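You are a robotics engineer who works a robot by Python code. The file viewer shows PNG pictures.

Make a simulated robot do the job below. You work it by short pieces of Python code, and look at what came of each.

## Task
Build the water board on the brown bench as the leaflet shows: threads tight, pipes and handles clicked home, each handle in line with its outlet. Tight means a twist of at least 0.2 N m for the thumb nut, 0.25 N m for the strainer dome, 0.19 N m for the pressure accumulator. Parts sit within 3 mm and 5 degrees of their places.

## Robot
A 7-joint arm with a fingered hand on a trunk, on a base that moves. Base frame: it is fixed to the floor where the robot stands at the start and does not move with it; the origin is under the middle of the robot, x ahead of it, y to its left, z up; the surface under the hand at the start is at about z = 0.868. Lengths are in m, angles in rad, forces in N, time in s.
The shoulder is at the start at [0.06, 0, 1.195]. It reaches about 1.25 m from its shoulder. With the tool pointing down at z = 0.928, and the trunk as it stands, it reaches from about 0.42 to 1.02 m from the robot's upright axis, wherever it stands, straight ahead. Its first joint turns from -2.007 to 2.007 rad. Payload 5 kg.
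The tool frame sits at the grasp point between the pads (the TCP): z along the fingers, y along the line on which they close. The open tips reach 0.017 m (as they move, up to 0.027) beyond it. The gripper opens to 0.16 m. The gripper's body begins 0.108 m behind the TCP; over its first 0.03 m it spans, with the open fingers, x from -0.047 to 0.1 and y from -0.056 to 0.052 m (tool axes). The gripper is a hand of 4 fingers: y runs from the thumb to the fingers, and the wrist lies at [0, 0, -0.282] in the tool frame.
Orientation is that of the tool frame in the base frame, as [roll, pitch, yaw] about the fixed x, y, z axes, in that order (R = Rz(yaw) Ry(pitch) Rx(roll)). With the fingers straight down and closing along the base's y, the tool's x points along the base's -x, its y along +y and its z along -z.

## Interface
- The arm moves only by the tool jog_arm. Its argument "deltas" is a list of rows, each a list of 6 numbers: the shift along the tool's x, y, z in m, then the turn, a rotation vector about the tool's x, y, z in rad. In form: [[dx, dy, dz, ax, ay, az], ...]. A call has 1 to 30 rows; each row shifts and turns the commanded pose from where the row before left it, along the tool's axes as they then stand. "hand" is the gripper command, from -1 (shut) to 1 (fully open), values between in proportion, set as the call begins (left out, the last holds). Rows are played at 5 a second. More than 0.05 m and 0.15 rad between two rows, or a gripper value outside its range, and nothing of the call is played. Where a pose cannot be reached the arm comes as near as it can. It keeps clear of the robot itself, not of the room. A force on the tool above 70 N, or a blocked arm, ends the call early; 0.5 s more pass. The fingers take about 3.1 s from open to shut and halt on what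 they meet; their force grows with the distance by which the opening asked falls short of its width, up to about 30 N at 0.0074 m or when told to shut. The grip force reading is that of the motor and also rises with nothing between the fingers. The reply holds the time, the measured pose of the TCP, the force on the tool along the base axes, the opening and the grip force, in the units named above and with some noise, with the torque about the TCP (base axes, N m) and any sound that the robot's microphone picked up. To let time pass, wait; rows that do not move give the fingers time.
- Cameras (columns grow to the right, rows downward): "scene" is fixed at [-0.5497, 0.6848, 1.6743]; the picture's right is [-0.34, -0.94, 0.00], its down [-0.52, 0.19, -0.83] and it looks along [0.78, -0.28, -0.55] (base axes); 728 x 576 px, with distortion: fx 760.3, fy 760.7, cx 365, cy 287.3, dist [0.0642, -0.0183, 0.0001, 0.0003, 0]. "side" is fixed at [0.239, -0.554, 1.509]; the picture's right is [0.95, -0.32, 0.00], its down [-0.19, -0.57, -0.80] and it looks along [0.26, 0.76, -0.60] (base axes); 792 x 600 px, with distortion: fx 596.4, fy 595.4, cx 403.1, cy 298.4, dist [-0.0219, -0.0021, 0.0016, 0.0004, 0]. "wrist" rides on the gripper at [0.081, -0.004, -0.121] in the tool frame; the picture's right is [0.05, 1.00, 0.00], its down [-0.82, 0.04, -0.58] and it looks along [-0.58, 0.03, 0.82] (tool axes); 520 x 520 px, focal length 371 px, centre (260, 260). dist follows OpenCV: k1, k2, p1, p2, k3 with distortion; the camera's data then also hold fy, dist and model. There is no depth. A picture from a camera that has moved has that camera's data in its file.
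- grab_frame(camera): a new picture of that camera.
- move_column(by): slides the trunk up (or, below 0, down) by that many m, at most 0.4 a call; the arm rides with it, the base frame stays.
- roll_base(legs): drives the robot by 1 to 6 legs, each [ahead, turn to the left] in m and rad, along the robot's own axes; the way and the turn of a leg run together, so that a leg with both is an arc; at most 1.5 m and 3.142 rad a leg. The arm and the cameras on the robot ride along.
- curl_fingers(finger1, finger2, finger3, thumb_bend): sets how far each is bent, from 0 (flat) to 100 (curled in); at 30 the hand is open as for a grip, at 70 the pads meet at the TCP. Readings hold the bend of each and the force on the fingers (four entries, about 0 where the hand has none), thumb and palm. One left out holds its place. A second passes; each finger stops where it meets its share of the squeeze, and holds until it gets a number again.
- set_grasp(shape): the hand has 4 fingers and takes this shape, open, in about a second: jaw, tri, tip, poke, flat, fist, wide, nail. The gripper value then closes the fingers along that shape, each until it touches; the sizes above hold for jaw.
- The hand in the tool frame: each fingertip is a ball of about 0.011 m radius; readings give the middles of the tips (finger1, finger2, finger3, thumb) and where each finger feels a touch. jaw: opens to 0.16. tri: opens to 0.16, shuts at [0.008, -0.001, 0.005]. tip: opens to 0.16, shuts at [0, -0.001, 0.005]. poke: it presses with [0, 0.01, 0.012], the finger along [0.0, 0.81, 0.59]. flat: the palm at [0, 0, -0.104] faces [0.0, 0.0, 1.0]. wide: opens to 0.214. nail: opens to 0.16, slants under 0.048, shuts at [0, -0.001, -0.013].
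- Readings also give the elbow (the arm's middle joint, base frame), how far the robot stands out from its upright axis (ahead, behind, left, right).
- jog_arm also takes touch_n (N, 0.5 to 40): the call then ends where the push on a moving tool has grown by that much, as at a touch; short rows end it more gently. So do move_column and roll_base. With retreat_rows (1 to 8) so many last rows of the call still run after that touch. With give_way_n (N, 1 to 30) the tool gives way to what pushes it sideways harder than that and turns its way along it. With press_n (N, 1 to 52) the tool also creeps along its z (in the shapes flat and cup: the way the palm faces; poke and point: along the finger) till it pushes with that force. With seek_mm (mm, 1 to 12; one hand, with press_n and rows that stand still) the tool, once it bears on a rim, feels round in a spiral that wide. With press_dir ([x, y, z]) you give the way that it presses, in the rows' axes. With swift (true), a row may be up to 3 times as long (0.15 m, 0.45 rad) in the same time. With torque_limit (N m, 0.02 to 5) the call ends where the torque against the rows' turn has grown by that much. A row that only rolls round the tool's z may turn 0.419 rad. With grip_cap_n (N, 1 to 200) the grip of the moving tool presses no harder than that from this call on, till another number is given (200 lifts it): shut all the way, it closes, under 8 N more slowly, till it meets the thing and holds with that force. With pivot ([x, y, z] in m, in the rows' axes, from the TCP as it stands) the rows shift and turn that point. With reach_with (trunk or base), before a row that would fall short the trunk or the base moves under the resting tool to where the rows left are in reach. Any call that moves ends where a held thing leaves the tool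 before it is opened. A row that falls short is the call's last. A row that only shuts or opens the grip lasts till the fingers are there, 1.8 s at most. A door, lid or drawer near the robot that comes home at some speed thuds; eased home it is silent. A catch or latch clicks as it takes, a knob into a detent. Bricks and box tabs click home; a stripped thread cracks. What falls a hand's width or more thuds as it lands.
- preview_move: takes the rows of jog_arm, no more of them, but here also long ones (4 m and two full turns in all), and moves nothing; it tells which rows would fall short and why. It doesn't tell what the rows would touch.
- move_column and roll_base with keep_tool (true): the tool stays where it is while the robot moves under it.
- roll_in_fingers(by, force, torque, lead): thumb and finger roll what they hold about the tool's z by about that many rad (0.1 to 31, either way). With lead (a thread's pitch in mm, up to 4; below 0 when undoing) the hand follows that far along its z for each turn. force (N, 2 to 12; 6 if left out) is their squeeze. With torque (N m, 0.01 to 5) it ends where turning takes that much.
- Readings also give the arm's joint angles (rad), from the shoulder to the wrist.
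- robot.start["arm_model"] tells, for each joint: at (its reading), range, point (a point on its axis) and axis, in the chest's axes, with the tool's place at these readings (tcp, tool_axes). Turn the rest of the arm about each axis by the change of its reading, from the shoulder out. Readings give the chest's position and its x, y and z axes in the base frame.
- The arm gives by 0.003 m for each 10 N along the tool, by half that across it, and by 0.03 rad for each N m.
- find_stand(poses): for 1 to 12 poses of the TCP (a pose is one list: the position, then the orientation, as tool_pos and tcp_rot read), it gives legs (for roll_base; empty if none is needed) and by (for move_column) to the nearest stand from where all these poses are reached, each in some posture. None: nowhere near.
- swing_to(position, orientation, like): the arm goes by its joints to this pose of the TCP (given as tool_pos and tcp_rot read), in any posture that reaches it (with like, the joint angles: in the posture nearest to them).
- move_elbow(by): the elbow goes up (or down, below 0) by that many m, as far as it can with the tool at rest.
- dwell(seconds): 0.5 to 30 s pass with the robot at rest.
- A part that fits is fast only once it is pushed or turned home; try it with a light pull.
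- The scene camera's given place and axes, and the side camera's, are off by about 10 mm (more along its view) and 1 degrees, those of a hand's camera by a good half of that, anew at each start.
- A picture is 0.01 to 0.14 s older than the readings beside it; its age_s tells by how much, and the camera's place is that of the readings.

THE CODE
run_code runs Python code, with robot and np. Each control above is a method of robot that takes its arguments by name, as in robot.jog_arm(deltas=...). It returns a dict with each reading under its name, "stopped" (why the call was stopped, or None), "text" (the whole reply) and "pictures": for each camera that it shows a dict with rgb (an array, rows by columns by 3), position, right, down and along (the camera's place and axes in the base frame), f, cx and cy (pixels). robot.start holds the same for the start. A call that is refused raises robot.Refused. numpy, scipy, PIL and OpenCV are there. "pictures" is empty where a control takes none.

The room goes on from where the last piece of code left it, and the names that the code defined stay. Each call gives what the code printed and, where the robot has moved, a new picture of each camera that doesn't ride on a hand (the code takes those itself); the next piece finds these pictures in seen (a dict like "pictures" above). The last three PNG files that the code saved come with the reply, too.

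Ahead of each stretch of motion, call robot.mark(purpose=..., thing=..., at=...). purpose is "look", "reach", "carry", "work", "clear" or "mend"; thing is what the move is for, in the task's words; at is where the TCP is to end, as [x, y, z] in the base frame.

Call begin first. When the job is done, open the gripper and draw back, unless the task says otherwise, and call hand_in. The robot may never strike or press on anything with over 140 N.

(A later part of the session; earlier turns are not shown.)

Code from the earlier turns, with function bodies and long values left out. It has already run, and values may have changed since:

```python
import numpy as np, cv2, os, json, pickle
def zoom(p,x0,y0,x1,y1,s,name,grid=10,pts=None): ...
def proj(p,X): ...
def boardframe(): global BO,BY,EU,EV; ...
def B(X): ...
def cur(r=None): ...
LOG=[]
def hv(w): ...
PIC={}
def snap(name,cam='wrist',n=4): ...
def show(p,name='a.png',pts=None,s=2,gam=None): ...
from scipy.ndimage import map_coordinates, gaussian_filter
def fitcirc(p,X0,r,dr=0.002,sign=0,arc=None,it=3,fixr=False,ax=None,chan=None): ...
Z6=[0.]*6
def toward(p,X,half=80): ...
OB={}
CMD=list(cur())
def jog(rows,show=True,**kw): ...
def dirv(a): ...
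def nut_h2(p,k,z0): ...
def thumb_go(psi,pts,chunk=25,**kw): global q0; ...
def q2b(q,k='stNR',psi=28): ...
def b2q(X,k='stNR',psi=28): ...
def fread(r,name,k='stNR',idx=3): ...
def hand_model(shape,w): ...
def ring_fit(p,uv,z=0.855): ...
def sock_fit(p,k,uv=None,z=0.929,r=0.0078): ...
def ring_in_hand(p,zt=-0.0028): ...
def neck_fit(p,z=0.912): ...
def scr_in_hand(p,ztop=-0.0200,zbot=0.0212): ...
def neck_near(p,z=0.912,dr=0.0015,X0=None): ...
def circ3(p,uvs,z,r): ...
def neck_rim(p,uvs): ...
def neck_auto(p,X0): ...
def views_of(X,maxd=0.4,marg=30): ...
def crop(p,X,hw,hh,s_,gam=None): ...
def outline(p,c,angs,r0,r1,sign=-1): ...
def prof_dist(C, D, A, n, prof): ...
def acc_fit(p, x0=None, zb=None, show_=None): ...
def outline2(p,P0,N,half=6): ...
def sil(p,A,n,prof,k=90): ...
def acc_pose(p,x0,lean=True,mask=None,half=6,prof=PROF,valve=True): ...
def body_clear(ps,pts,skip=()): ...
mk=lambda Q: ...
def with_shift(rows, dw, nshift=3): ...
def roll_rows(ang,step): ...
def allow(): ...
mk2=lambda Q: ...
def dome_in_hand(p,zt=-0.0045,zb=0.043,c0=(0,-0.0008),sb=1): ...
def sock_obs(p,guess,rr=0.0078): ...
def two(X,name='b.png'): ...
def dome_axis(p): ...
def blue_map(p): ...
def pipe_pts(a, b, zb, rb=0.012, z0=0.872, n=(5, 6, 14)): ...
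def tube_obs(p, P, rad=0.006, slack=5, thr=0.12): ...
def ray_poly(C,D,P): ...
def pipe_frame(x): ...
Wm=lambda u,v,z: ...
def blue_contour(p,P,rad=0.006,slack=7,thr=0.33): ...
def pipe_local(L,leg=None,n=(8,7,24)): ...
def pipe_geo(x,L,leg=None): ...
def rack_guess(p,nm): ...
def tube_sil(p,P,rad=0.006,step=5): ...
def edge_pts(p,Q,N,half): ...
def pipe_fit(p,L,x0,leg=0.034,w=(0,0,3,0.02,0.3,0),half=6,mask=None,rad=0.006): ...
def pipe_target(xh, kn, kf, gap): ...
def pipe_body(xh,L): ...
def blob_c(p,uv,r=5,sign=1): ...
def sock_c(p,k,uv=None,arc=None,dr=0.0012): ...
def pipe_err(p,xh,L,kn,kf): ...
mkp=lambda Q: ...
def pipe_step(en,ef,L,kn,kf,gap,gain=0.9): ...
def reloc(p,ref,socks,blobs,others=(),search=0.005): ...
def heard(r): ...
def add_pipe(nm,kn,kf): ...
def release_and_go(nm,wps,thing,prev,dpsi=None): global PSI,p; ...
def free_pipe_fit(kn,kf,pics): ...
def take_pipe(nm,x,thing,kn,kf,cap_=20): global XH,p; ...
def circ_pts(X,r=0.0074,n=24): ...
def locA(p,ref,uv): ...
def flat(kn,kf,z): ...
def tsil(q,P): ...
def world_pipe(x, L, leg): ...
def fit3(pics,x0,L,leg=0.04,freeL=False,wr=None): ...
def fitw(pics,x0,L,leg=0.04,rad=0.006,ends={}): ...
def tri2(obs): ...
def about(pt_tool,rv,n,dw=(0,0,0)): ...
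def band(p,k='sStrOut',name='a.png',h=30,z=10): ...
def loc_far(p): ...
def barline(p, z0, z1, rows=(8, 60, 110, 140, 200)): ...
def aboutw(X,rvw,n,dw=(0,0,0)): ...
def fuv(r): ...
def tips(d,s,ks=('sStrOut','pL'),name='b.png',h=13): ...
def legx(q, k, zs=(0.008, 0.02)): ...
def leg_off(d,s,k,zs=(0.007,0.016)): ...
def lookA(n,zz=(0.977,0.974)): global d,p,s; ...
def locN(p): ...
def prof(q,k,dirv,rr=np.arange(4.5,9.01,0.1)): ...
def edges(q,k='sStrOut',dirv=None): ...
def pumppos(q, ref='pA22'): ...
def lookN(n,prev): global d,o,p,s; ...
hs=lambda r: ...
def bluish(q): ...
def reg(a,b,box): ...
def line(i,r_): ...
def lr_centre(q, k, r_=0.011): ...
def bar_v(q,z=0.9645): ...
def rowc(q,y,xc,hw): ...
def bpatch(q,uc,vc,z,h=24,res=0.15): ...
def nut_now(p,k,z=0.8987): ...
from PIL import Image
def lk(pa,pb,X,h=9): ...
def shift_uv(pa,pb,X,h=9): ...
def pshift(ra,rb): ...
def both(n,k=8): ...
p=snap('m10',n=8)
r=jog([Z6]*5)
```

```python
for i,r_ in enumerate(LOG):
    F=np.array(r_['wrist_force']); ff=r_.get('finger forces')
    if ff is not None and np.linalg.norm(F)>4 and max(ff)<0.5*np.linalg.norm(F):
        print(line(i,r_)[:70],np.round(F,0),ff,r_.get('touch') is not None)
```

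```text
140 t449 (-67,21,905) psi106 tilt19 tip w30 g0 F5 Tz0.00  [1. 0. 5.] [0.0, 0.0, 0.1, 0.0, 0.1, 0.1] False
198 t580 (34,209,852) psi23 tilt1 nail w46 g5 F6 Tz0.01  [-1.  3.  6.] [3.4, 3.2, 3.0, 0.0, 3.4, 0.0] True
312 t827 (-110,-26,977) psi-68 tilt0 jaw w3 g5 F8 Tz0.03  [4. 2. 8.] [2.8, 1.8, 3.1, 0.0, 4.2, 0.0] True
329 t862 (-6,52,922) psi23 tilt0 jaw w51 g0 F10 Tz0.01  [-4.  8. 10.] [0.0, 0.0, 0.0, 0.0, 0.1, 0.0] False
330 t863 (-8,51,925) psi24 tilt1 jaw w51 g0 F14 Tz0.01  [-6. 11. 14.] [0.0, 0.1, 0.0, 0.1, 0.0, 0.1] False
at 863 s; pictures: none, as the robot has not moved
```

```python
for i,r_ in enumerate(LOG):
    F=np.array(r_['wrist_force']); ff=r_.get('finger forces')
    if ff is not None and np.linalg.norm(F)>2.2 and r_['grip_force']<2:
        print(line(i,r_)[:62],np.round(F,0),ff,r_.get('touch'))
for i in (44,45,46,47,48,125,136,156): print(line(i,LOG[i])[:62],LOG[i]['finger forces'],LOG[i]['fingertips'],LOG[i].get('touch'))
```

```text
22 t38 (-56,317,871) psi-50 tilt11 tip w36 g0 F2 Tz-0.01 1: th [ 1. -0.  2.] [0.1, 0.1, 0.0, 0.0, 1.1, 0.0] [None, None, None, [-0.008, -0.0338, 0.0189]]
65 t238 (66,84,904) psi-70 tilt0 tip w37 g0 F0 Tz-0.04  [2. 1. 0.] [0.0, 1.5, 0.0, 0.0, 0.0, 0.0] [None, [0.0021, 0.0223, 0.0068], None, None]
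67 t246 (67,105,905) psi-70 tilt0 tip w36 g0 F0 Tz0.07  [-3. -4.  0.] [0.0, 0.0, 0.1, 0.0, 3.9, 0.1] [None, None, None, [0.0008, -0.0236, 0.0051]]
73 t256 (64,83,906) psi-70 tilt0 tip w32 g0 F-0 Tz0.04  [ 5.  5. -0.] [0.0, 6.5, 0.0, 0.0, 0.1, 0.0] [None, [-0.0013, 0.0228, 0.0067], None, None]
75 t268 (78,81,906) psi-70 tilt0 tip w32 g0 F-2 Tz-0.09  [ 5.  1. -2.] [0.0, 5.8, 0.1, 0.0, 0.1, 0.1] [None, [0.0055, 0.0224, 0.007], None, None]
97 t327 (-52,77,908) psi-72 tilt0 tip w31 g0 F-1 Tz-0.15  [ 6. -3. -1.] [0.0, 6.1, 0.1, 0.1, 0.0, 0.0] [None, [0.0077, 0.0242, 0.0074], None, None]
99 t338 (-51,78,906) psi-73 tilt0 tip w31 g0 F-2 Tz-0.10  [ 7. -2. -2.] [0.0, 5.9, 0.0, 0.1, 0.0, 0.0] [None, [0.0062, 0.0228, 0.0072], None, None]
100 t345 (-79,108,905) psi-72 tilt0 tip w31 g0 F-0 Tz-0.02  [-6. -1. -0.] [0.0, 0.0, 0.0, 0.0, 5.0, 0.1] [None, None, None, [-0.0048, -0.0214, 0.0055]]
116 t387 (-36,-39,938) psi141 tilt20 tip w160 g0 F-1 Tz0.33  [ 2.  9. -1.] [0.0, 0.1, 0.0, 0.0, 8.0, 0.0] [None, None, None, [0.0001, -0.0871, 0.0043]]
117 t387 (-35,-37,937) psi140 tilt20 tip w160 g0 F-1 Tz0.28  [ 4. 11. -1.] [0.0, 0.0, 0.0, 0.0, 10.0, 0.1] [None, None, None, [-0.0013, -0.0861, 0.0051]]
118 t388 (-33,-35,938) psi140 tilt19 tip w160 g0 F-1 Tz0.17  [ 6. 12. -1.] [0.0, 0.1, 0.0, 0.1, 11.9, 0.0] [None, None, None, [-0.0021, -0.0855, 0.0059]]
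119 t394 (-39,-28,943) psi139 tilt20 tip w160 g0 F1 Tz-0.11  [2. 1. 1.] [0.0, 0.0, 0.0, 0.0, 2.5, 0.0] [None, None, None, [-0.0024, -0.08, 0.0137]]
124 t417 (-37,-43,936) psi141 tilt19 tip w160 g0 F3 Tz0.48  [ 4. 14.  3.] [0.0, 0.1, 0.0, 0.0, 14.4, 0.0] [None, None, None, [0.001, -0.0908, 0.0079]]
125 t419 (-22,-37,938) psi139 tilt17 tip w159 g0 F11 Tz-0.25  [11.  8. 11.] [0.0, 0.0, 0.1, 0.1, 16.0, 0.0] [None, None, None, [-0.0041, -0.0875, 0.013]]
131 t430 (-67,23,905) psi101 tilt11 tip w30 g0 F2 Tz-0.02  [ 1. -1.  2.] [0.1, 0.1, 0.0, 0.1, 0.0, 0.0] None
140 t449 (-67,21,905) psi106 tilt19 tip w30 g0 F5 Tz0.00  [1. 0. 5.] [0.0, 0.0, 0.1, 0.0, 0.1, 0.1] None
160 t486 (11,2,915) psi20 tilt8 tip w160 g0 F0 Tz0.95  [-11.  -2.   0.] [0.1, 10.5, 0.0, 0.0, 0.0, 0.1] [None, [-0.0069, 0.0866, 0.0041], None, None]
161 t487 (9,18,915) psi19 tilt8 tip w160 g0 F1 Tz0.74  [-11.   8.   1.] [0.0, 13.4, 0.1, 0.1, 0.0, 0.0] [None, [-0.0028, 0.0888, 0.0045], None, None]
162 t489 (11,18,916) psi20 tilt7 tip w160 g0 F0 Tz0.86  [-16.  18.   0.] [0.0, 23.1, 0.1, 0.0, 0.0, 0.0] [None, [-0.0026, 0.0897, 0.0048], None, None]
163 t490 (9,21,915) psi20 tilt7 tip w160 g0 F-0 Tz1.09  [-21.  22.  -0.] [0.0, 28.1, 0.1, 0.0, 0.0, 0.0] [None, [-0.0015, 0.0878, 0.0049], None, None]
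164 t491 (8,21,914) psi20 tilt7 tip w160 g0 F0 Tz1.05  [-21.  24.   0.] [0.0, 30.0, 0.0, 0.1, 0.0, 0.1] [None, [0.0009, 0.0883, 0.0052], None, None]
165 t493 (20,31,915) psi17 tilt8 tip w160 g0 F-0 Tz-0.52  [ 7.  0. -0.] [0.0, 5.3, 0.0, 0.0, 0.0, 0.0] [None, [0.0059, 0.0889, 0.0045], None, None]
182 t548 (-4,18,917) psi28 tilt10 tip w160 g0 F-1 Tz0.20  [ 7. -6. -1.] [0.1, 0.0, 0.0, 0.1, 8.3, 0.1] [None, None, None, [0.0008, -0.0838, 0.0032]]
183 t552 (-5,9,916) psi28 tilt9 tip w160 g0 F2 Tz-0.17  [  7. -15.   2.] [0.0, 0.0, 0.0, 0.0, 15.4, 0.0] [None, None, None, [-0.004, -0.0852, 0.003]]
184 t557 (-7,15,918) psi28 tilt9 tip w160 g0 F2 Tz0.27  [ 10. -11.   2.] [0.0, 0.0, 0.0, 0.1, 13.9, 0.0] [None, None, None, [-0.0011, -0.0878, 0.0042]]
185 t558 (-4,11,918) psi28 tilt9 tip w160 g0 F3 Tz0.21  [ 14. -18.   3.] [0.1, 0.0, 0.0, 0.1, 21.6, 0.0] [None, None, None, [-0.0003, -0.0862, 0.0053]]
186 t560 (-4,7,916) psi28 tilt8 tip w160 g0 F6 Tz0.13  [ 15. -21.   6.] [0.1, 0.0, 0.1, 0.0, 25.0, 0.0] [None, None, None, [-0.0011, -0.0835, 0.0041]]
187 t561 (-7,5,915) psi28 tilt8 tip w160 g0 F4 Tz0.01  [ 13. -22.   4.] [0.1, 0.0, 0.0, 0.0, 24.9, 0.1] [None, None, None, [-0.0033, -0.0856, 0.0034]]
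188 t563 (-17,-4,916) psi26 tilt9 tip w160 g0 F4 Tz-1.15  [ -6. -15.   4.] [0.1, 0.1, 0.0, 0.0, 14.3, 0.0] [None, None, None, [-0.01, -0.0854, 0.003]]
189 t566 (-9,14,915) psi28 tilt9 tip w160 g0 F3 Tz0.16  [ 12. -20.   3.] [0.0, 0.0, 0.1, 0.1, 23.6, 0.1] [None, None, None, [-0.0006, -0.0899, 0.0013]]
190 t568 (-9,9,914) psi27 tilt8 tip w160 g0 F4 Tz-0.35  [ 13. -30.   4.] [0.1, 0.1, 0.0, 0.0, 30.9, 0.0] [None, None, None, [-0.003, -0.0861, 0.0025]]
191 t569 (-13,5,912) psi27 tilt8 tip w160 g0 F3 Tz-0.45  [ 14. -33.   3.] [0.1, 0.0, 0.1, 0.1, 34.3, 0.0] [None, None, None, [-0.0037, -0.0886, 0.0024]]
192 t570 (-34,0,918) psi28 tilt8 tip w159 g0 F17 Tz-0.33  [-10.   6.  17.] [0.0, 0.1, 0.0, 0.1, 20.7, 0.0] [None, None, None, [-0.0089, -0.0927, 0.0093]]
322 t844 (67,94,903) psi-94 tilt0 tip w32 g0 F3 Tz-0.01  [-1. -0.  3.] [0.0, 0.1, 0.1, 0.0, 0.0, 0.1] None
329 t862 (-6,52,922) psi23 tilt0 jaw w51 g0 F10 Tz0.01  [-4.  8. 10.] [0.0, 0.0, 0.0, 0.0, 0.1, 0.0] None
330 t863 (-8,51,925) psi24 tilt1 jaw w51 g0 F14 Tz0.01  [-6. 11. 14.] [0.0, 0.1, 0.0, 0.1, 0.0, 0.1] None
44 t86 (-370,-18,887) psi-157 tilt0 jaw w51 g31 F-4 Tz-0.02  [9.5, 9.0, 9.2, 0.1, 29.0, 0.0] [[0.0295, 0.0356, 0.0053], [-0.0005, 0.0353, 0.0057], [-0.0298, 0.0344, 0.0062], [-0.0006, -0.0383, 0.0038]] [[0.03, 0.0265, 0.0051], [0.0006, 0.027, 0.0038], [-0.03, 0.027, 0.0043], [-0.0004, -0.0287, 0.0038]]
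45 t88 (-369,-19,1000) psi-158 tilt0 jaw w51 g30 F-11 Tz0.02  [9.9, 9.4, 9.5, 0.0, 28.6, 0.0] [[0.0306, 0.0351, 0.0065], [-0.0005, 0.0353, 0.0057], [-0.0298, 0.0344, 0.0062], [-0.0006, -0.0383, 0.0038]] [[0.0298, 0.0281, 0.0049], [-0.0001, 0.0262, 0.0045], [-0.0298, 0.0266, 0.0032], [0.0002, -0.0295, 0.0027]]
46 t94 (-1,47,944) psi24 tilt2 jaw w51 g30 F-10 Tz0.00  [10.0, 9.5, 9.0, 0.1, 28.3, 0.0] [[0.0306, 0.0351, 0.0065], [-0.0005, 0.0353, 0.0057], [-0.0298, 0.0344, 0.0062], [-0.0006, -0.0383, 0.0038]] [[0.0299, 0.0279, 0.0047], [0.0012, 0.0271, 0.0042], [-0.0302, 0.027, 0.0034], [0.0002, -0.0291, 0.0037]]
47 t95 (1,49,936) psi24 tilt3 jaw w51 g29 F-9 Tz0.00  [10.1, 9.6, 9.0, 0.0, 28.4, 0.1] [[0.0306, 0.0351, 0.0065], [-0.0005, 0.0353, 0.0057], [-0.0298, 0.0344, 0.0062], [-0.0006, -0.0383, 0.0038]] [[0.0295, 0.0276, 0.0047], [-0.0001, 0.027, 0.0048], [-0.0299, 0.0276, 0.0041], [-0.0006, -0.0294, 0.0035]]
48 t98 (-3,49,917) psi24 tilt3 jaw w51 g30 F-10 Tz-0.03 9: the [11.0, 9.7, 9.2, 0.0, 29.6, 0.0] [[0.0301, 0.0348, 0.0057], [-0.0005, 0.0353, 0.0057], [-0.0298, 0.0344, 0.0062], [0.0, -0.0386, 0.0038]] [[0.0301, 0.0277, 0.0047], [-0.0002, 0.0265, 0.005], [-0.0301, 0.0273, 0.0046], [-0.0009, -0.0292, 0.0027]]
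125 t419 (-22,-37,938) psi139 tilt17 tip w159 g0 F11 Tz-0.25  [0.0, 0.0, 0.1, 0.1, 16.0, 0.0] [[0.0299, 0.1252, -0.0145], [0.0001, 0.091, 0.0062], [-0.0301, 0.1252, -0.0149], [0.0001, -0.0908, 0.0048]] [None, None, None, [-0.0041, -0.0875, 0.013]]
136 t440 (-68,23,910) psi83 tilt11 tip w13 g24 F18 Tz0.19  [0.0, 19.3, 0.0, 0.1, 54.2, 0.1] [[0.0299, 0.0954, 0.0046], [0.0, 0.014, 0.0054], [-0.0291, 0.0955, 0.0049], [0.0005, -0.0117, 0.0005]] [None, [-0.0047, 0.0113, 0.017], None, [-0.0024, -0.0114, 0.0132]]
156 t476 (-68,22,911) psi80 tilt2 tip w17 g30 F16 Tz0.15  [0.0, 29.2, 0.0, 0.0, 24.4, 0.0] [[0.0301, 0.1023, 0.001], [-0.0002, 0.013, 0.0036], [-0.03, 0.1057, -0.0004], [-0.0007, -0.0132, 0.0012]] [None, [0.0017, 0.0101, 0.0121], None, [-0.0032, -0.0135, 0.0144]]
at 863 s; pictures: none, as the robot has not moved
```

```python
r=jog([Z6]*4,hand=hv(0.078)); fuv(r); print(r['fingertips'],B(cur()[0]))
p=snap('m11',n=10); both('m11'); pshift('m9','m11')
show(p,'a.png')
```

```text
t 865.4 p [0.5126 0.2283 0.9232] psi 23.5 z [ 0.0001  0.0149 -0.9999] F [0.1, 0.0, 0.7] T [0.02, -0.02, 0.0] w 0.0775 g 0.1 stop: None
   extra {'mean force': [-0.91, 0.88, 3.93], "joints allow a turn about the tool's z of": [5.585, -2.618]}
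   meas-cmd [-2.   3.4  2.4] [-0.009  -0.0029 -0.0039]
F uvz [-1.2 -0.5  3.9] T uvz [0.03 0.01 0.  ] []
[[0.0301, 0.0489, 0.0061], [0.0004, 0.049, 0.0068], [-0.0298, 0.0497, 0.0073], [0.0002, -0.051, 0.0042]] [ -8.4434  51.7616 923.2   ]
  label side [0.93 0.22 8.16] scene [0.11 0.31 8.24]
    pR2 side [0.08 0.53 6.92] scene [0.34 0.18 3.13]
     pL side [-0.27  0.47  5.52] scene [ 0.17 -0.13  3.75]
     v2 side [-0.01  0.01  0.77] scene [0.02 0.04 0.73]
 sAccIn side [ 0.15 -0.05  1.92] scene [0.03 0.05 0.69]
at 865 s; pictures: scene, side, a.png
```

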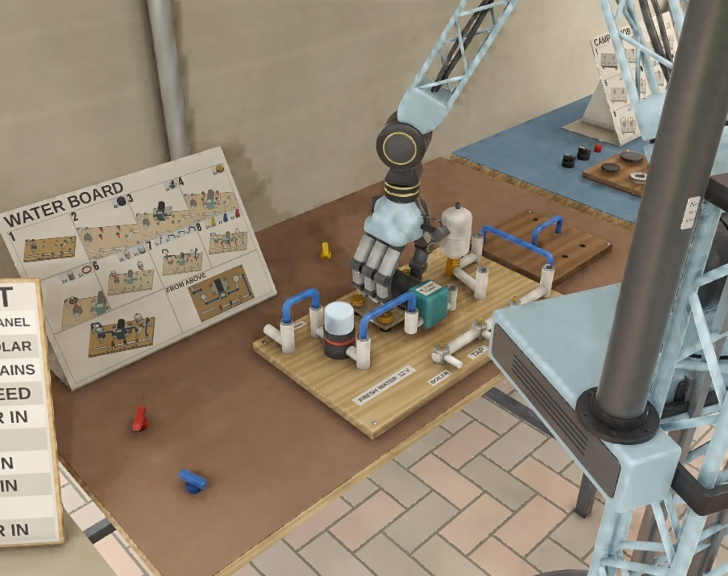

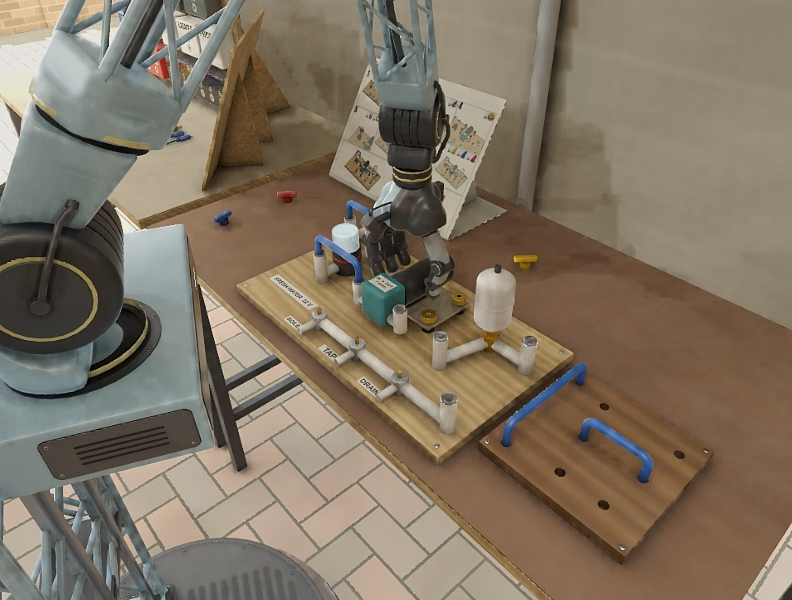

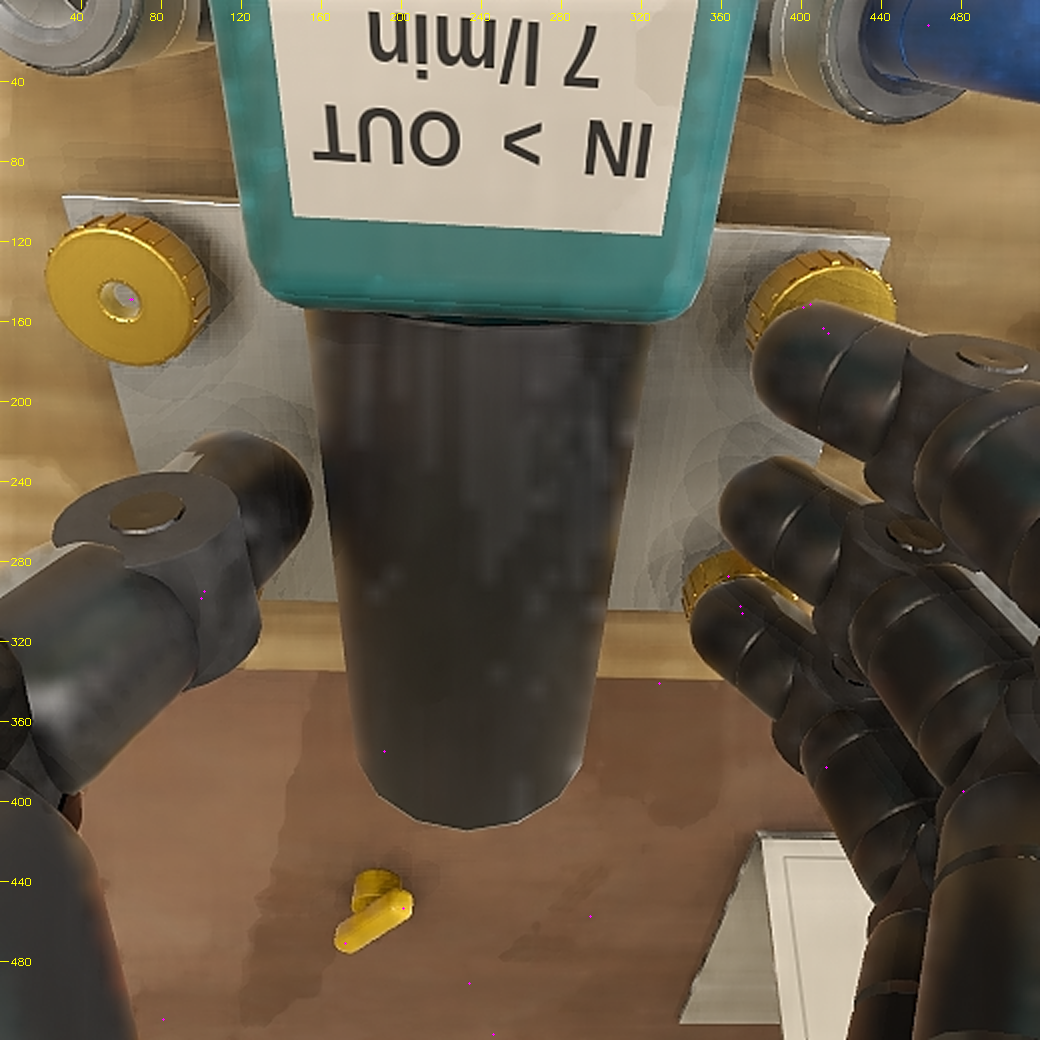

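```python
def rect(p,u0,u1,v0,v1,z,s=20):
    uu,vv=np.meshgrid(np.arange(u0,u1,1/s),np.arange(v1,v0,-1/s))
    X=BO+uu[...,None]/1000*EU+vv[...,None]/1000*EV; X[...,2]=z
    uv=proj(p,X).astype(np.float32)
    im=cv2.remap(p['rgb'],uv[...,0],uv[...,1],cv2.INTER_CUBIC)
    for u in range(int(np.ceil(u0/5))*5,int(u1),5):
        x=int((u-u0)*s); cv2.line(im,(x,0),(x,10),(255,0,255),1); cv2.putText(im,str(u),(x-10,22),0,0.4,(255,0,255),1)
    for v in range(int(np.ceil(v0/5))*5,int(v1),5):
        y=int((v1-v)*s); cv2.line(im,(0,y),(10,y),(255,0,255),1); cv2.putText(im,str(v),(12,y+4),0,0.4,(255,0,255),1)
    return im
def edge(p,A,Bp,nrm,z,w=2.0,n=15):
    # offset (mm) along nrm of the strongest edge near the segment A-Bp (board mm) on plane z
    img=np.log(gaussian_filter(p['rgb'].astype(np.float32),(0.5,0.5,0))+12); d=np.arange(-w,w,0.02); out=[]
    for s in np.linspace(0,1,n):
        q=np.array(A)*(1-s)+np.array(Bp)*s; Q=q+d[:,None]*np.array(nrm)
        X=BO+Q[:,:1]/1000*EU+Q[:,1:]/1000*EV; X[:,2]=z; uv=proj(p,X)
        V=np.stack([map_coordinates(img[...,c],[uv[:,1],uv[:,0]],order=3) for c in range(3)],-1)
        g=np.abs(np.gradient(gaussian_filter(V[:,0]-V[:,2],5))); out.append(Q[g.argmax()]@np.abs(nrm))
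    return np.median(out),np.std(out)
for nm in ('m9','m10','m11'):
    q=PIC[nm]; o={}
    for k,u in (('NR',66),('NL',-66)):
        a=toward(q,Wm(u,22,0.8987),0)[0]
        if k=='NR':
            Xh,rr,res,E=fitcirc(q,Wm(u,22,0.8987),0.0033,dr=0.0015,it=4); Xr,r2,res2,E2=fitcirc(q,Xh,0.0128,dr=0.002,chan=(-0.3,-1,1.2),it=4,arc=(a+110,a+250),fixr=True)
            print(nm,k,'hole',np.round(B(Xh)[:2],2),round(rr*1000,2),'rim',np.round(B(Xr)[:2],2))
    print('  right edge',np.round(edge(q,(80,9),(80,11),(1,0),0.884,3),2),np.round(edge(q,(80,38),(80,50),(1,0),0.884,3),2),'left edge',np.round(edge(q,(-80,8),(-80,11),(1,0),0.884,3),2))
    print('  near edge R',np.round(edge(q,(55,7),(76,7),(0,1),0.884,3),2),'L',np.round(edge(q,(-55,7),(-76,7),(0,1),0.884,3),2),'far edge',np.round(edge(q,(-40,107),(-48,107),(0,1),0.884,4),2),np.round(edge(q,(40,107),(48,107),(0,1),0.884,4),2))
q=PIC['m11']
im=np.vstack([np.hstack([rect(q,-88,-48,0,40,z,14),rect(q,48,88,0,40,z,14)]) for z in (0.884,0.8987)])
Image.fromarray(im).save('a.png')
```

```text
m9 NR hole [66.87 23.4 ] 3.75 rim [66.57 22.83]
  right edge [79.68  0.07] [79.9   1.13] left edge [-80.32   0.15]
  near edge R [8.02 0.07] L [7.24 0.07] far edge [108.52   1.49] [108.26   0.07]
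m10 NR hole [66.66 21.48] 3.41 rim [66.56 21.33]
  right edge [79.54  0.03] [79.82  0.79] left edge [-80.7    0.09]
  near edge R [6.48 0.82] L [5.72 1.01] far edge [103.96   2.58] [106.72   0.18]
m11 NR hole [66.74 22.16] 3.72 rim [66.45 21.59]
  right edge [79.88  0.04] [80.08  0.92] left edge [-79.82   0.13]
  near edge R [7.16 0.06] L [6.26 0.34] far edge [107.3    0.05] [107.1    0.18]
at 865 s; pictures: a.png
```

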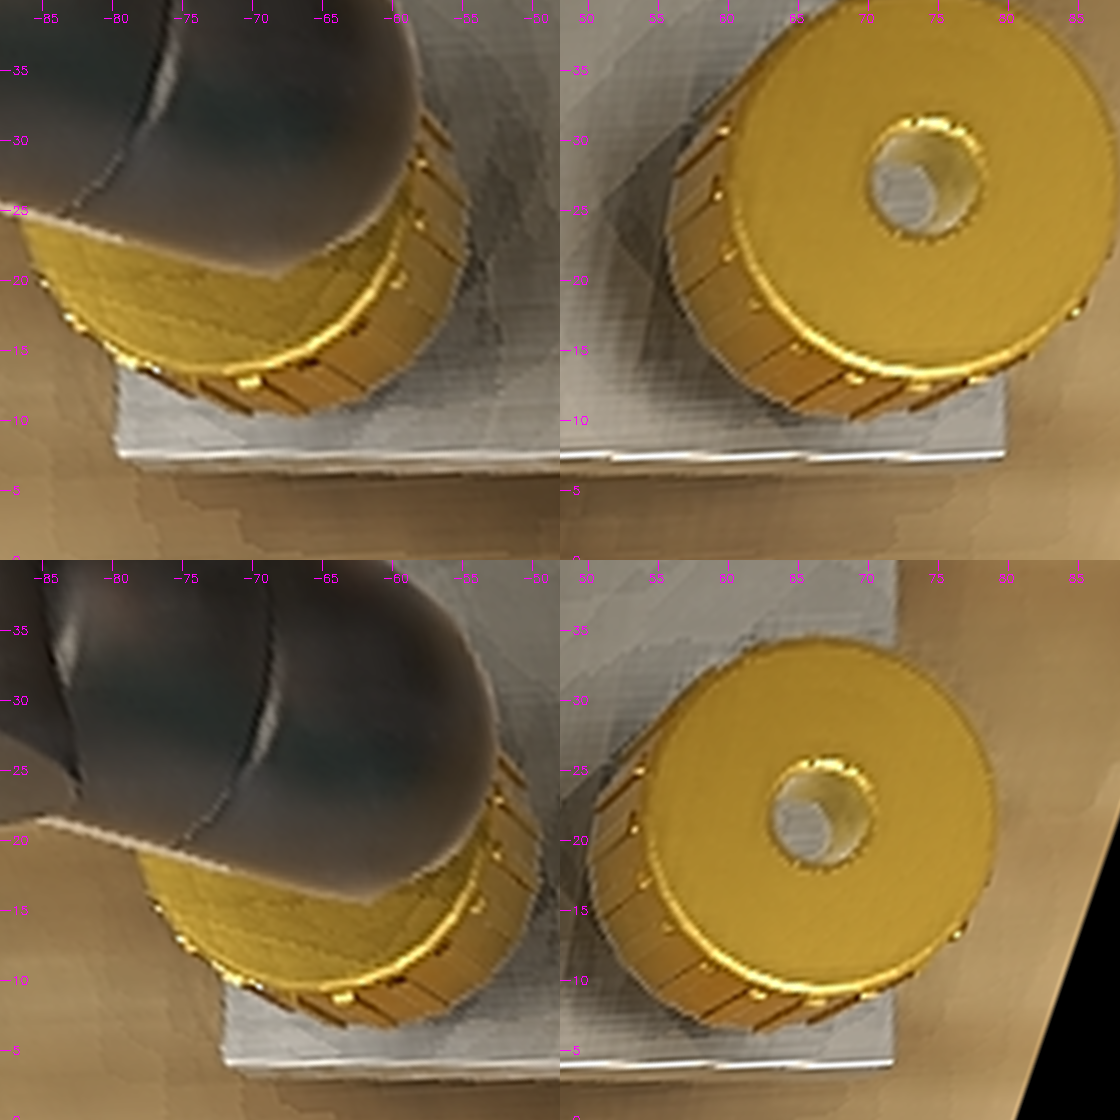

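```python
ims=[]
for nm in ('m9','m10','m11'):
    q=PIC[nm]; ims.append(np.hstack([rect(q,-68,-38,-36,-12,0.929,16),rect(q,36,66,-36,-12,0.929,16)]))
Image.fromarray(np.vstack(ims)).save('a.png')
zoom(PIC['m10'],380,0,520,90,8,'b.png')
print([k for k in PIC if PIC[k]['cam']=='wrist' and 'A' in k])
for i in range(255,317): print(line(i,LOG[i])[:75],heard(LOG[i]))
```

```text
['n2A', 'pA1', 'pA2', 'pA3', 'pA4', 'pA5', 'pA6', 'pA7', 'pA8', 'pA9', 'pA10', 'pA11', 'pA12', 'pA13', 'pA14', 'pA15', 'pA16', 'pA17', 'pA18', 'pA19', 'pA20', 'pA21', 'pA22', 'pA23', 'pA24', 'pA25', 'pA26', 'pA27', 'pA28', 'pA29', 'pA31', 'pA32', 'pA33', 'pA36_0', 'pA36_1', 'pA36_2', 'pA36_3', 'pA36_4', 'pA36_5', 'pA36_6', 'pA36_7', 'pA36_8', 'pA37', 'pA39', 'pA40', 'pA41', 'pA42', 'pA44']
255 t742 (-199,96,971) psi-68 tilt2 jaw w9 g30 F-9 Tz0.00  []
256 t743 (-198,94,1000) psi-68 tilt2 jaw w27 g0 F1 Tz0.00  []
257 t747 (421,88,938) psi-67 tilt0 jaw w28 g0 F0 Tz0.00  []
258 t748 (421,89,913) psi-67 tilt0 jaw w28 g0 F-1 Tz0.02  []
259 t750 (421,89,913) psi-67 tilt0 jaw w7 g20 F0 Tz0.02  []
260 t752 (420,86,980) psi-67 tilt0 jaw w7 g20 F0 Tz-0.02  []
261 t755 (-110,-21,994) psi-68 tilt1 jaw w7 g20 F-1 Tz-0.05  []
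262 t756 (-109,-25,990) psi-68 tilt1 jaw w7 g20 F-1 Tz0.02  []
263 t758 (-108,-25,982) psi-68 tilt1 jaw w5 g20 F0 Tz-0.01 4: the force on  ["stopped in row 4: the force on the tool changed by as much as was asked; the commanded pose now lies on the row's line, as far along as the tool got"]
264 t759 (-107,-25,980) psi-68 tilt1 jaw w4 g26 F7 Tz0.00 6: the force on t ["stopped in row 6: the force on the tool changed by as much as was asked; the commanded pose now lies on the row's line, as far along as the tool got"]
265 t761 (-106,-26,978) psi-68 tilt1 jaw w5 g26 F6 Tz0.07 8: the force on t ["stopped in row 8: the force on the tool changed by as much as was asked; the commanded pose now lies on the row's line, as far along as the tool got"]
266 t762 (-106,-27,978) psi-68 tilt1 jaw w5 g26 F7 Tz0.11  []
267 t764 (-107,-27,976) psi-67 tilt1 jaw w5 g26 F4 Tz0.09 7: the force on t ["stopped in row 7: the force on the tool changed by as much as was asked; the commanded pose now lies on the row's line, as far along as the tool got"]
268 t765 (-106,-27,977) psi-68 tilt1 jaw w4 g26 F-9 Tz0.09  []
269 t767 (-104,-27,980) psi-68 tilt1 jaw w25 g0 F-0 Tz-0.01  []
270 t768 (-143,-26,983) psi-68 tilt1 jaw w24 g0 F0 Tz-0.01  []
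271 t770 (-143,-26,983) psi-68 tilt1 jaw w8 g28 F-1 Tz0.09  []
272 t772 (-144,-25,983) psi-68 tilt1 jaw w8 g28 F6 Tz0.12 7: the force on t ["stopped in row 7: the force on the tool changed by as much as was asked; the commanded pose now lies on the row's line, as far along as the tool got"]
273 t774 (-144,-26,983) psi-68 tilt2 jaw w7 g28 F0 Tz0.05  []
274 t776 (-145,-27,983) psi-68 tilt3 jaw w26 g0 F-0 Tz-0.01  []
275 t777 (-69,-26,976) psi-68 tilt3 jaw w26 g0 F0 Tz0.02  []
276 t779 (-69,-27,976) psi-68 tilt3 jaw w6 g28 F-0 Tz-0.14  []
277 t781 (-72,-26,982) psi-68 tilt1 jaw w6 g28 F1 Tz-0.14  []
278 t782 (-70,-28,980) psi-69 tilt1 jaw w5 g20 F0 Tz0.04  []
279 t784 (-71,-27,980) psi-74 tilt2 jaw w5 g20 F0 Tz0.00  []
280 t786 (-72,-26,981) psi-74 tilt5 jaw w5 g20 F0 Tz0.02  []
281 t788 (-72,-26,981) psi-74 tilt5 jaw w31 g0 F-0 Tz0.02  []
282 t789 (-131,-25,982) psi-68 tilt1 jaw w31 g0 F0 Tz-0.03  []
283 t792 (-131,-25,982) psi-68 tilt1 jaw w7 g26 F-0 Tz0.05  []
284 t794 (-131,-24,981) psi-68 tilt2 jaw w8 g26 F3 Tz-0.01 8: the force on  ["stopped in row 8: the force on the tool changed by as much as was asked; the commanded pose now lies on the row's line, as far along as the tool got"]
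285 t796 (-131,-27,981) psi-68 tilt1 jaw w8 g26 F10 Tz-0.05  []
286 t797 (-130,-26,980) psi-68 tilt1 jaw w8 g26 F13 Tz-0.03  []
287 t799 (-130,-25,978) psi-68 tilt1 jaw w8 g26 F17 Tz0.00  []
288 t800 (-131,-27,971) psi-67 tilt1 jaw w8 g26 F12 Tz0.06  []
289 t802 (-134,-26,969) psi-68 tilt2 jaw w8 g26 F8 Tz0.05  ['heard: snap']
290 t803 (-134,-27,971) psi-68 tilt2 jaw w8 g25 F1 Tz0.03  ['heard: pop']
291 t805 (-134,-26,971) psi-68 tilt2 jaw w26 g0 F0 Tz0.00  []
292 t806 (-108,-28,976) psi-68 tilt0 jaw w26 g0 F1 Tz-0.01  []
293 t808 (-109,-27,971) psi-68 tilt1 jaw w10 g24 F-0 Tz0.00  []
294 t809 (-109,-27,978) psi-68 tilt0 jaw w10 g24 F-2 Tz0.01  []
295 t811 (-109,-26,966) psi-68 tilt0 jaw w11 g24 F3 Tz0.03 7: the force on  ['heard: snap', "stopped in row 7: the force on the tool changed by as much as was asked; the commanded pose now lies on the row's line, as far along as the tool got"]
296 t812 (-110,-27,971) psi-68 tilt0 jaw w11 g24 F-2 Tz0.02  ['heard: pop']
297 t813 (-109,-26,976) psi-68 tilt0 jaw w11 g24 F-0 Tz0.02  []
298 t814 (-108,-26,968) psi-68 tilt0 jaw w11 g24 F3 Tz0.04  ['heard: snap']
299 t814 (-108,-26,968) psi-68 tilt0 jaw w11 g24 F6 Tz0.00  []
300 t815 (-108,-26,967) psi-68 tilt0 jaw w11 g24 F11 Tz0.02  []
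301 t816 (-107,-26,966) psi-68 tilt0 jaw w12 g24 F12 Tz0.01  []
302 t817 (-107,-26,966) psi-68 tilt0 jaw w12 g24 F14 Tz-0.02  []
303 t817 (-107,-26,966) psi-68 tilt0 jaw w12 g24 F17 Tz0.02  []
304 t818 (-109,-27,966) psi-68 tilt0 jaw w12 g24 F20 Tz0.03  []
305 t819 (-109,-27,965) psi-68 tilt0 jaw w12 g24 F22 Tz0.01  []
306 t819 (-109,-27,965) psi-68 tilt0 jaw w12 g24 F22 Tz-0.02  []
307 t820 (-110,-27,956) psi-68 tilt0 jaw w5 g24 F-2 Tz0.02  ['heard: pop']
308 t822 (-110,-26,956) psi-68 tilt1 jaw w25 g0 F-1 Tz0.04  []
309 t824 (-109,-28,972) psi-68 tilt1 jaw w25 g0 F0 Tz-0.02  []
310 t825 (-108,-26,980) psi-68 tilt1 jaw w3 g5 F0 Tz0.03  []
311 t827 (-110,-26,978) psi-68 tilt0 jaw w3 g5 F3 Tz0.04 4: the force on th ["stopped in row 4: the force on the tool changed by as much as was asked; the commanded pose now lies on the row's line, as far along as the tool got"]
312 t827 (-110,-26,977) psi-68 tilt0 jaw w3 g5 F8 Tz0.03  ['heard: snap']
313 t829 (-108,-27,971) psi-68 tilt0 jaw w17 g0 F1 Tz-0.01  ['heard: pop']
314 t830 (-98,11,1029) psi-75 tilt0 jaw w22 g0 F0 Tz0.00  []
315 t831 (-97,11,1030) psi-75 tilt0 tip w160 g0 F1 Tz-0.04  []
316 t834 (-65,94,925) psi-101 tilt0 tip w33 g0 F0 Tz-0.04  []
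at 865 s; pictures: a.png, b.png
```

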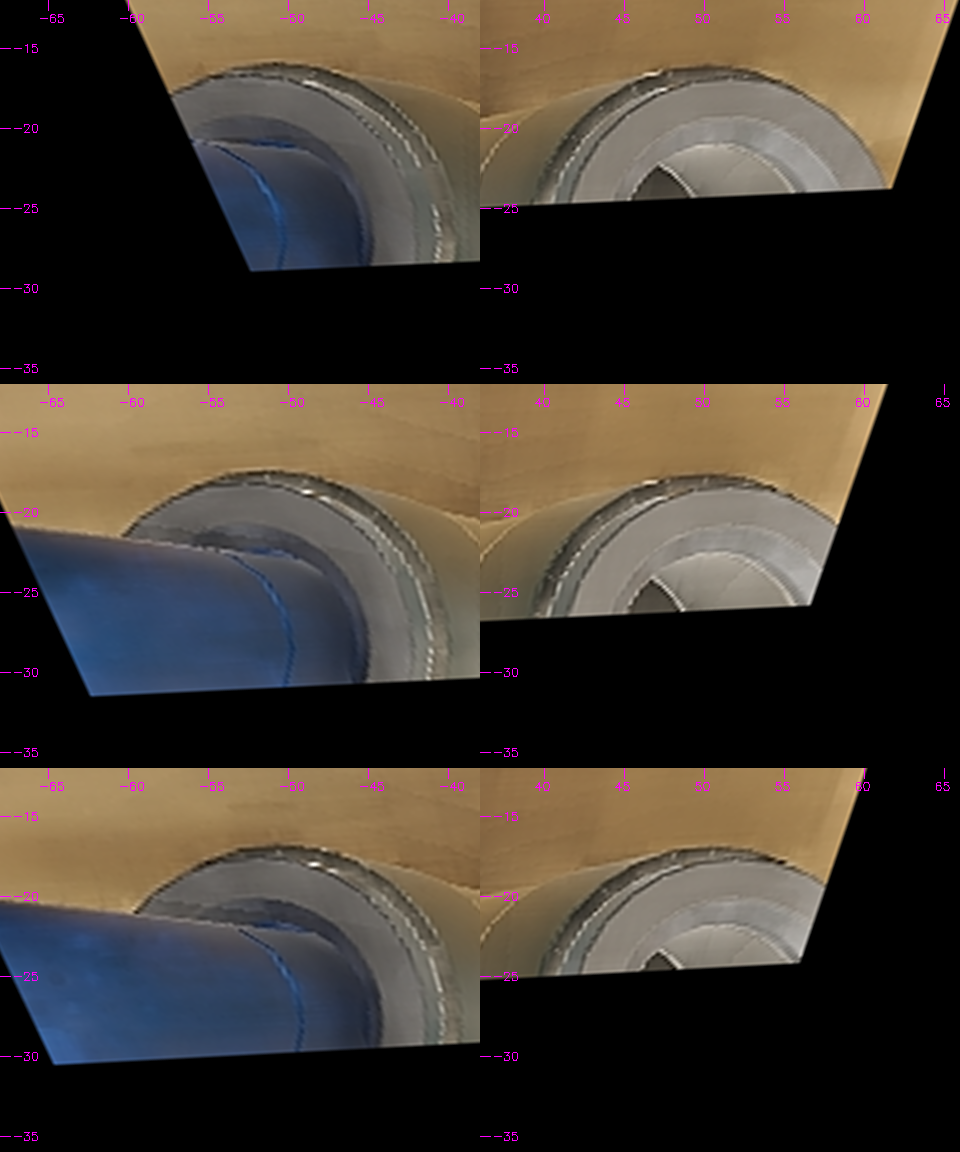

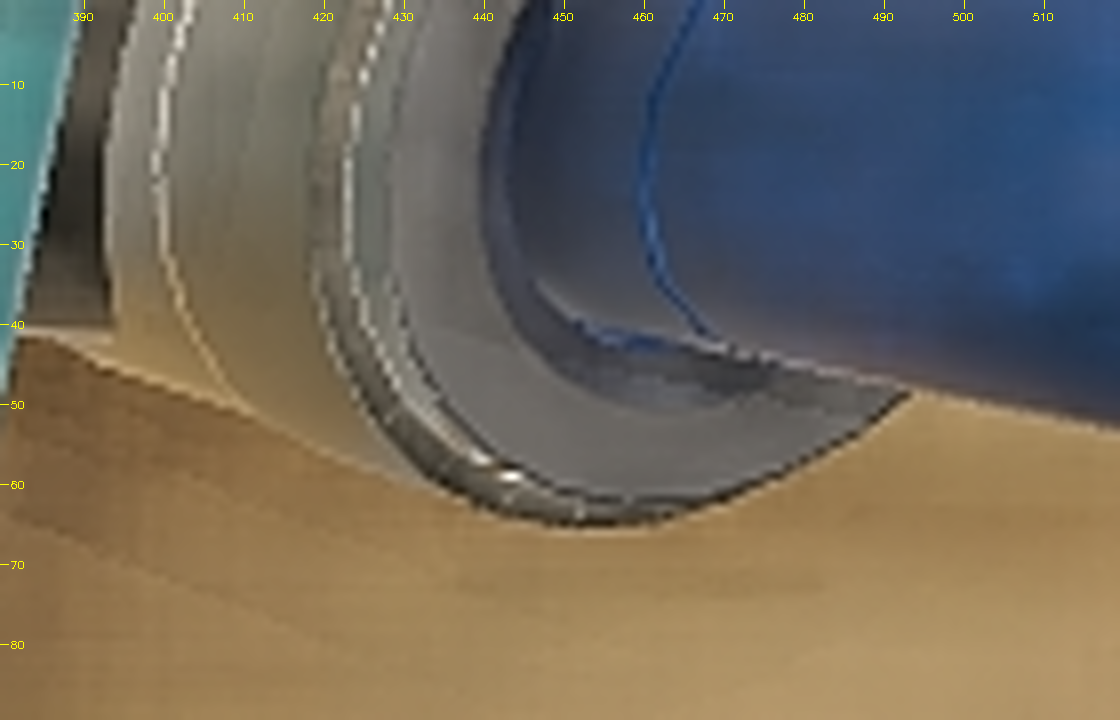

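```python
for i in range(195,204): print(line(i,LOG[i])[:70],LOG[i]['finger forces'],LOG[i].get('touch'),LOG[i]['fingertips'])
print(OB['leafbase'])
for i in range(222,256): print(line(i,LOG[i])[:70],LOG[i]['finger forces'],[h for h in heard(LOG[i]) if 'heard' in h])
for i in range(84,105): print(line(i,LOG[i])[:70],[h for h in heard(LOG[i]) if 'heard' in h])
print([(i,round(r_['time']),[h for h in heard(r_) if 'heard' in h]) for i,r_ in enumerate(LOG) if any('heard' in h for h in heard(r_))])
```

```text
195 t576 (54,207,894) psi23 tilt0 nail w57 g0 F2 Tz-0.01  [0.0, 0.0, 0.0, 0.0, 0.0, 0.0] None [[0.0303, 0.1242, -0.0136], [0.0002, 0.0373, -0.0052], [-0.0302, 0.123, -0.0148], [-0.0001, -0.0411, -0.0041]]
196 t577 (36,211,863) psi23 tilt0 nail w51 g0 F0 Tz0.01  [0.0, 0.1, 0.0, 0.0, 0.0, 0.0] None [[0.0298, 0.1237, -0.0143], [-0.0002, 0.0351, -0.0095], [-0.0303, 0.1245, -0.0146], [-0.0008, -0.0375, -0.0117]]
197 t578 (36,209,852) psi23 tilt0 nail w51 g0 F1 Tz-0.04 4: the force  [0.0, 0.3, 0.0, 0.0, 0.7, 0.0] [None, [0.0002, 0.0314, 0.0019], None, [0.0006, -0.0307, 0.002]] [[0.0306, 0.1245, -0.0143], [-0.0003, 0.036, -0.0101], [-0.0297, 0.1239, -0.0154], [0.0003, -0.0375, -0.0124]]
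198 t580 (34,209,852) psi23 tilt1 nail w46 g5 F6 Tz0.01  [3.4, 3.2, 3.0, 0.0, 3.4, 0.0] [[0.0305, 0.1104, 0.005], [0.0013, 0.026, -0.0026], [-0.03, 0.1106, 0.0049], [-0.0012, -0.0286, -0.0023]] [[0.0301, 0.1097, -0.0032], [-0.0003, 0.0325, -0.0126], [-0.0296, 0.1102, -0.0039], [-0.0005, -0.0361, -0.0132]]
199 t582 (36,210,869) psi23 tilt0 nail w46 g5 F1 Tz0.04  [0.1, 3.3, 0.0, 0.0, 3.3, 0.0] [None, [0.0012, 0.0258, -0.0025], None, [-0.0011, -0.0279, -0.0019]] [[0.0306, 0.104, 0.0004], [-0.0003, 0.0325, -0.0126], [-0.0299, 0.1045, -0.0004], [-0.0005, -0.0361, -0.0132]]
200 t584 (-170,33,925) psi29 tilt0 nail w46 g6 F0 Tz-0.01  [0.0, 4.6, 0.1, 0.0, 4.5, 0.0] [None, [0.0009, 0.0258, -0.0011], None, [-0.0013, -0.0271, -0.0023]] [[0.0305, 0.0944, 0.0045], [0.0007, 0.0328, -0.0108], [-0.0296, 0.0954, 0.0044], [-0.0005, -0.0361, -0.0132]]
201 t586 (-168,34,916) psi29 tilt0 nail w46 g6 F-0 Tz-0.03  [0.0, 4.6, 0.0, 0.0, 4.6, 0.1] [None, [0.0014, 0.026, -0.0009], None, [-0.0007, -0.0265, -0.0021]] [[0.0305, 0.0944, 0.0045], [0.0007, 0.0328, -0.0108], [-0.0296, 0.0954, 0.0044], [-0.0005, -0.0361, -0.0132]]
202 t588 (-168,35,900) psi29 tilt0 nail w46 g6 F1 Tz0.02 7: the force  [0.0, 5.1, 0.0, 0.0, 4.6, 0.0] [None, [0.0012, 0.026, -0.0026], None, [-0.0011, -0.0281, -0.0024]] [[0.0305, 0.0944, 0.0045], [0.0, 0.0313, -0.0124], [-0.0296, 0.0954, 0.0044], [-0.0006, -0.0358, -0.014]]
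203 t590 (-167,32,944) psi29 tilt0 nail w55 g0 F0 Tz0.01  [0.0, 0.1, 0.0, 0.0, 0.1, 0.0] None [[0.0302, 0.1245, -0.0151], [0.0001, 0.0378, -0.0068], [-0.03, 0.1253, -0.0155], [0.0004, -0.0415, -0.0091]]
('leafb',)
222 t638 (165,62,988) psi123 tilt0 jaw w69 g0 F-0 Tz0.00  [0.0, 0.0, 0.0, 0.1, 0.1, 0.1] []
223 t640 (166,64,988) psi123 tilt0 jaw w42 g5 F0 Tz0.00  [1.1, 0.1, 0.9, 0.0, 1.0, 0.0] []
224 t648 (166,64,985) psi67 tilt0 jaw w41 g13 F3 Tz0.04  [5.0, 4.6, 5.4, 0.0, 10.5, 0.1] []
225 t654 (166,64,985) psi123 tilt0 jaw w68 g0 F-0 Tz0.02  [0.0, 0.0, 0.0, 0.1, 0.1, 0.0] []
226 t656 (167,64,984) psi123 tilt0 jaw w40 g13 F0 Tz0.04  [2.9, 3.4, 4.1, 0.1, 10.4, 0.0] []
227 t661 (165,65,984) psi-121 tilt0 jaw w40 g13 F0 Tz-0.26 19: the tor [4.9, 3.9, 9.8, 0.0, 12.6, 0.0] []
228 t662 (165,64,984) psi-125 tilt0 jaw w40 g13 F0 Tz0.32  [7.9, 4.0, 5.6, 0.0, 12.8, 0.0] []
229 t664 (165,64,983) psi-124 tilt0 jaw w73 g0 F-1 Tz0.00  [0.1, 0.0, 0.0, 0.0, 0.1, 0.0] []
230 t668 (131,333,935) psi19 tilt0 jaw w68 g0 F0 Tz0.00  [0.1, 0.0, 0.0, 0.0, 0.0, 0.0] []
231 t669 (128,333,892) psi20 tilt0 jaw w64 g0 F0 Tz0.01  [0.0, 0.0, 0.1, 0.0, 0.1, 0.0] []
232 t672 (129,334,892) psi20 tilt0 jaw w30 g9 F-1 Tz0.03  [2.7, 2.2, 1.6, 0.0, 6.9, 0.0] []
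233 t678 (-166,33,965) psi165 tilt0 jaw w30 g9 F-1 Tz0.01  [4.1, 3.0, 2.2, 0.0, 8.4, 0.1] []
234 t680 (-165,33,952) psi165 tilt0 jaw w30 g11 F1 Tz-0.03 6: the forc [5.0, 4.2, 2.5, 0.0, 10.1, 0.0] []
235 t687 (-167,35,950) psi109 tilt0 jaw w30 g13 F3 Tz0.04  [6.8, 4.5, 3.8, 0.0, 10.8, 0.0] []
236 t693 (-167,32,948) psi177 tilt0 jaw w60 g0 F-1 Tz0.02  [0.0, 0.0, 0.0, 0.1, 0.1, 0.0] []
237 t695 (-167,33,948) psi177 tilt0 jaw w31 g10 F0 Tz-0.03  [1.0, 0.3, 1.2, 0.0, 0.7, 0.1] []
238 t703 (-168,35,946) psi113 tilt0 jaw w30 g16 F2 Tz0.03  [8.2, 5.5, 6.1, 0.1, 16.3, 0.1] []
239 t707 (-168,35,946) psi14 tilt0 jaw w59 g0 F-0 Tz0.03  [0.1, 0.1, 0.0, 0.0, 0.0, 0.0] []
240 t710 (-166,33,946) psi14 tilt0 jaw w29 g12 F1 Tz0.02  [3.5, 3.7, 3.2, 0.0, 11.6, 0.0] []
241 t716 (-166,36,944) psi111 tilt0 jaw w29 g17 F1 Tz0.12 23: the torq [7.9, 5.9, 6.3, 0.1, 15.7, 0.0] []
242 t717 (-166,36,944) psi103 tilt0 jaw w29 g17 F0 Tz0.35  [9.4, 6.3, 5.7, 0.0, 16.0, 0.0] []
243 t718 (-166,35,982) psi104 tilt0 jaw w64 g0 F0 Tz0.01  [0.0, 0.0, 0.0, 0.1, 0.0, 0.1] []
244 t724 (420,-58,944) psi-68 tilt0 jaw w29 g0 F1 Tz-0.02  [0.0, 0.0, 0.1, 0.0, 0.0, 0.0] []
245 t725 (420,-50,916) psi-67 tilt0 jaw w29 g0 F1 Tz0.00  [0.0, 0.0, 0.0, 0.0, 0.0, 0.0] []
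246 t726 (420,-50,915) psi-67 tilt0 jaw w29 g0 F0 Tz-0.04  [0.0, 0.0, 0.0, 0.0, 0.0, 0.0] []
247 t728 (420,-50,915) psi-67 tilt0 jaw w8 g12 F2 Tz0.02  [2.8, 3.7, 2.7, 0.1, 9.1, 0.0] []
248 t729 (420,-52,978) psi-67 tilt0 jaw w8 g13 F0 Tz0.01  [2.7, 3.8, 2.6, 0.1, 9.3, 0.0] []
249 t733 (-196,96,995) psi-68 tilt2 jaw w9 g12 F-0 Tz-0.01  [2.5, 4.1, 2.3, 0.0, 9.1, 0.0] []
250 t734 (-196,94,990) psi-68 tilt2 jaw w9 g12 F-0 Tz0.02  [2.6, 4.1, 2.3, 0.0, 9.1, 0.0] []
251 t736 (-198,95,980) psi-68 tilt2 jaw w8 g12 F-1 Tz0.03 7: the force [2.3, 3.3, 2.6, 0.0, 9.0, 0.0] []
252 t737 (-198,95,980) psi-68 tilt2 jaw w7 g26 F-2 Tz0.02  [6.1, 7.2, 6.4, 0.0, 19.7, 0.0] []
253 t739 (-199,95,971) psi-68 tilt3 jaw w9 g26 F4 Tz0.05 8: the force  [7.3, 8.3, 8.3, 0.1, 24.0, 0.1] ['heard: snap']
254 t740 (-199,95,971) psi-68 tilt3 jaw w9 g30 F5 Tz0.01 5: the force  [8.8, 10.1, 9.7, 0.0, 27.4, 0.0] []
255 t742 (-199,96,971) psi-68 tilt2 jaw w9 g30 F-9 Tz0.00  [7.0, 8.2, 7.5, 0.0, 20.4, 0.0] []
84 t295 (64,94,904) psi-45 tilt0 tip w32 g0 F-0 Tz-0.01  []
85 t296 (63,93,905) psi-45 tilt0 tip w22 g18 F-1 Tz-0.02  []
86 t303 (65,94,905) psi-97 tilt0 tip w22 g18 F0 Tz0.26 24: the torque  []
87 t306 (74,100,951) psi-97 tilt0 tip w31 g0 F1 Tz-0.01  []
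88 t308 (-0,381,898) psi-105 tilt0 tip w40 g0 F1 Tz0.00  []
89 t309 (-1,377,868) psi-105 tilt0 tip w40 g0 F0 Tz-0.03  []
90 t310 (-0,379,869) psi-105 tilt0 tip w22 g7 F1 Tz-0.01  []
91 t313 (-64,92,924) psi-48 tilt0 tip w21 g7 F-0 Tz0.00  []
92 t314 (-66,97,916) psi-48 tilt0 tip w21 g7 F-1 Tz-0.02  []
93 t315 (-65,92,916) psi-48 tilt0 tip w21 g7 F-0 Tz-0.01  []
94 t316 (-65,94,908) psi-48 tilt0 tip w20 g7 F0 Tz-0.03 6: the force o []
95 t318 (-65,94,908) psi-97 tilt0 tip w20 g7 F1 Tz0.04  []
96 t321 (-64,94,905) psi-72 tilt0 tip w29 g0 F-0 Tz-0.02  []
97 t327 (-52,77,908) psi-72 tilt0 tip w31 g0 F-1 Tz-0.15  []
98 t332 (-64,95,905) psi-72 tilt0 tip w29 g0 F0 Tz0.00  []
99 t338 (-51,78,906) psi-73 tilt0 tip w31 g0 F-2 Tz-0.10  []
100 t345 (-79,108,905) psi-72 tilt0 tip w31 g0 F-0 Tz-0.02  []
101 t346 (-67,94,905) psi-72 tilt0 tip w29 g0 F-0 Tz0.00  []
102 t347 (-65,95,906) psi-46 tilt0 tip w30 g0 F0 Tz0.01  []
103 t349 (-65,95,906) psi-46 tilt0 tip w22 g18 F-0 Tz-0.11  []
104 t356 (-64,96,908) psi-103 tilt0 tip w21 g18 F6 Tz0.27  []
[(253, 739, ['heard: snap']), (289, 802, ['heard: snap']), (290, 803, ['heard: pop']), (295, 811, ['heard: snap']), (296, 812, ['heard: pop']), (298, 814, ['heard: snap']), (307, 820, ['heard: pop']), (312, 827, ['heard: snap']), (313, 829, ['heard: pop'])]
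at 865 s; pictures: none, as the robot has not moved
```

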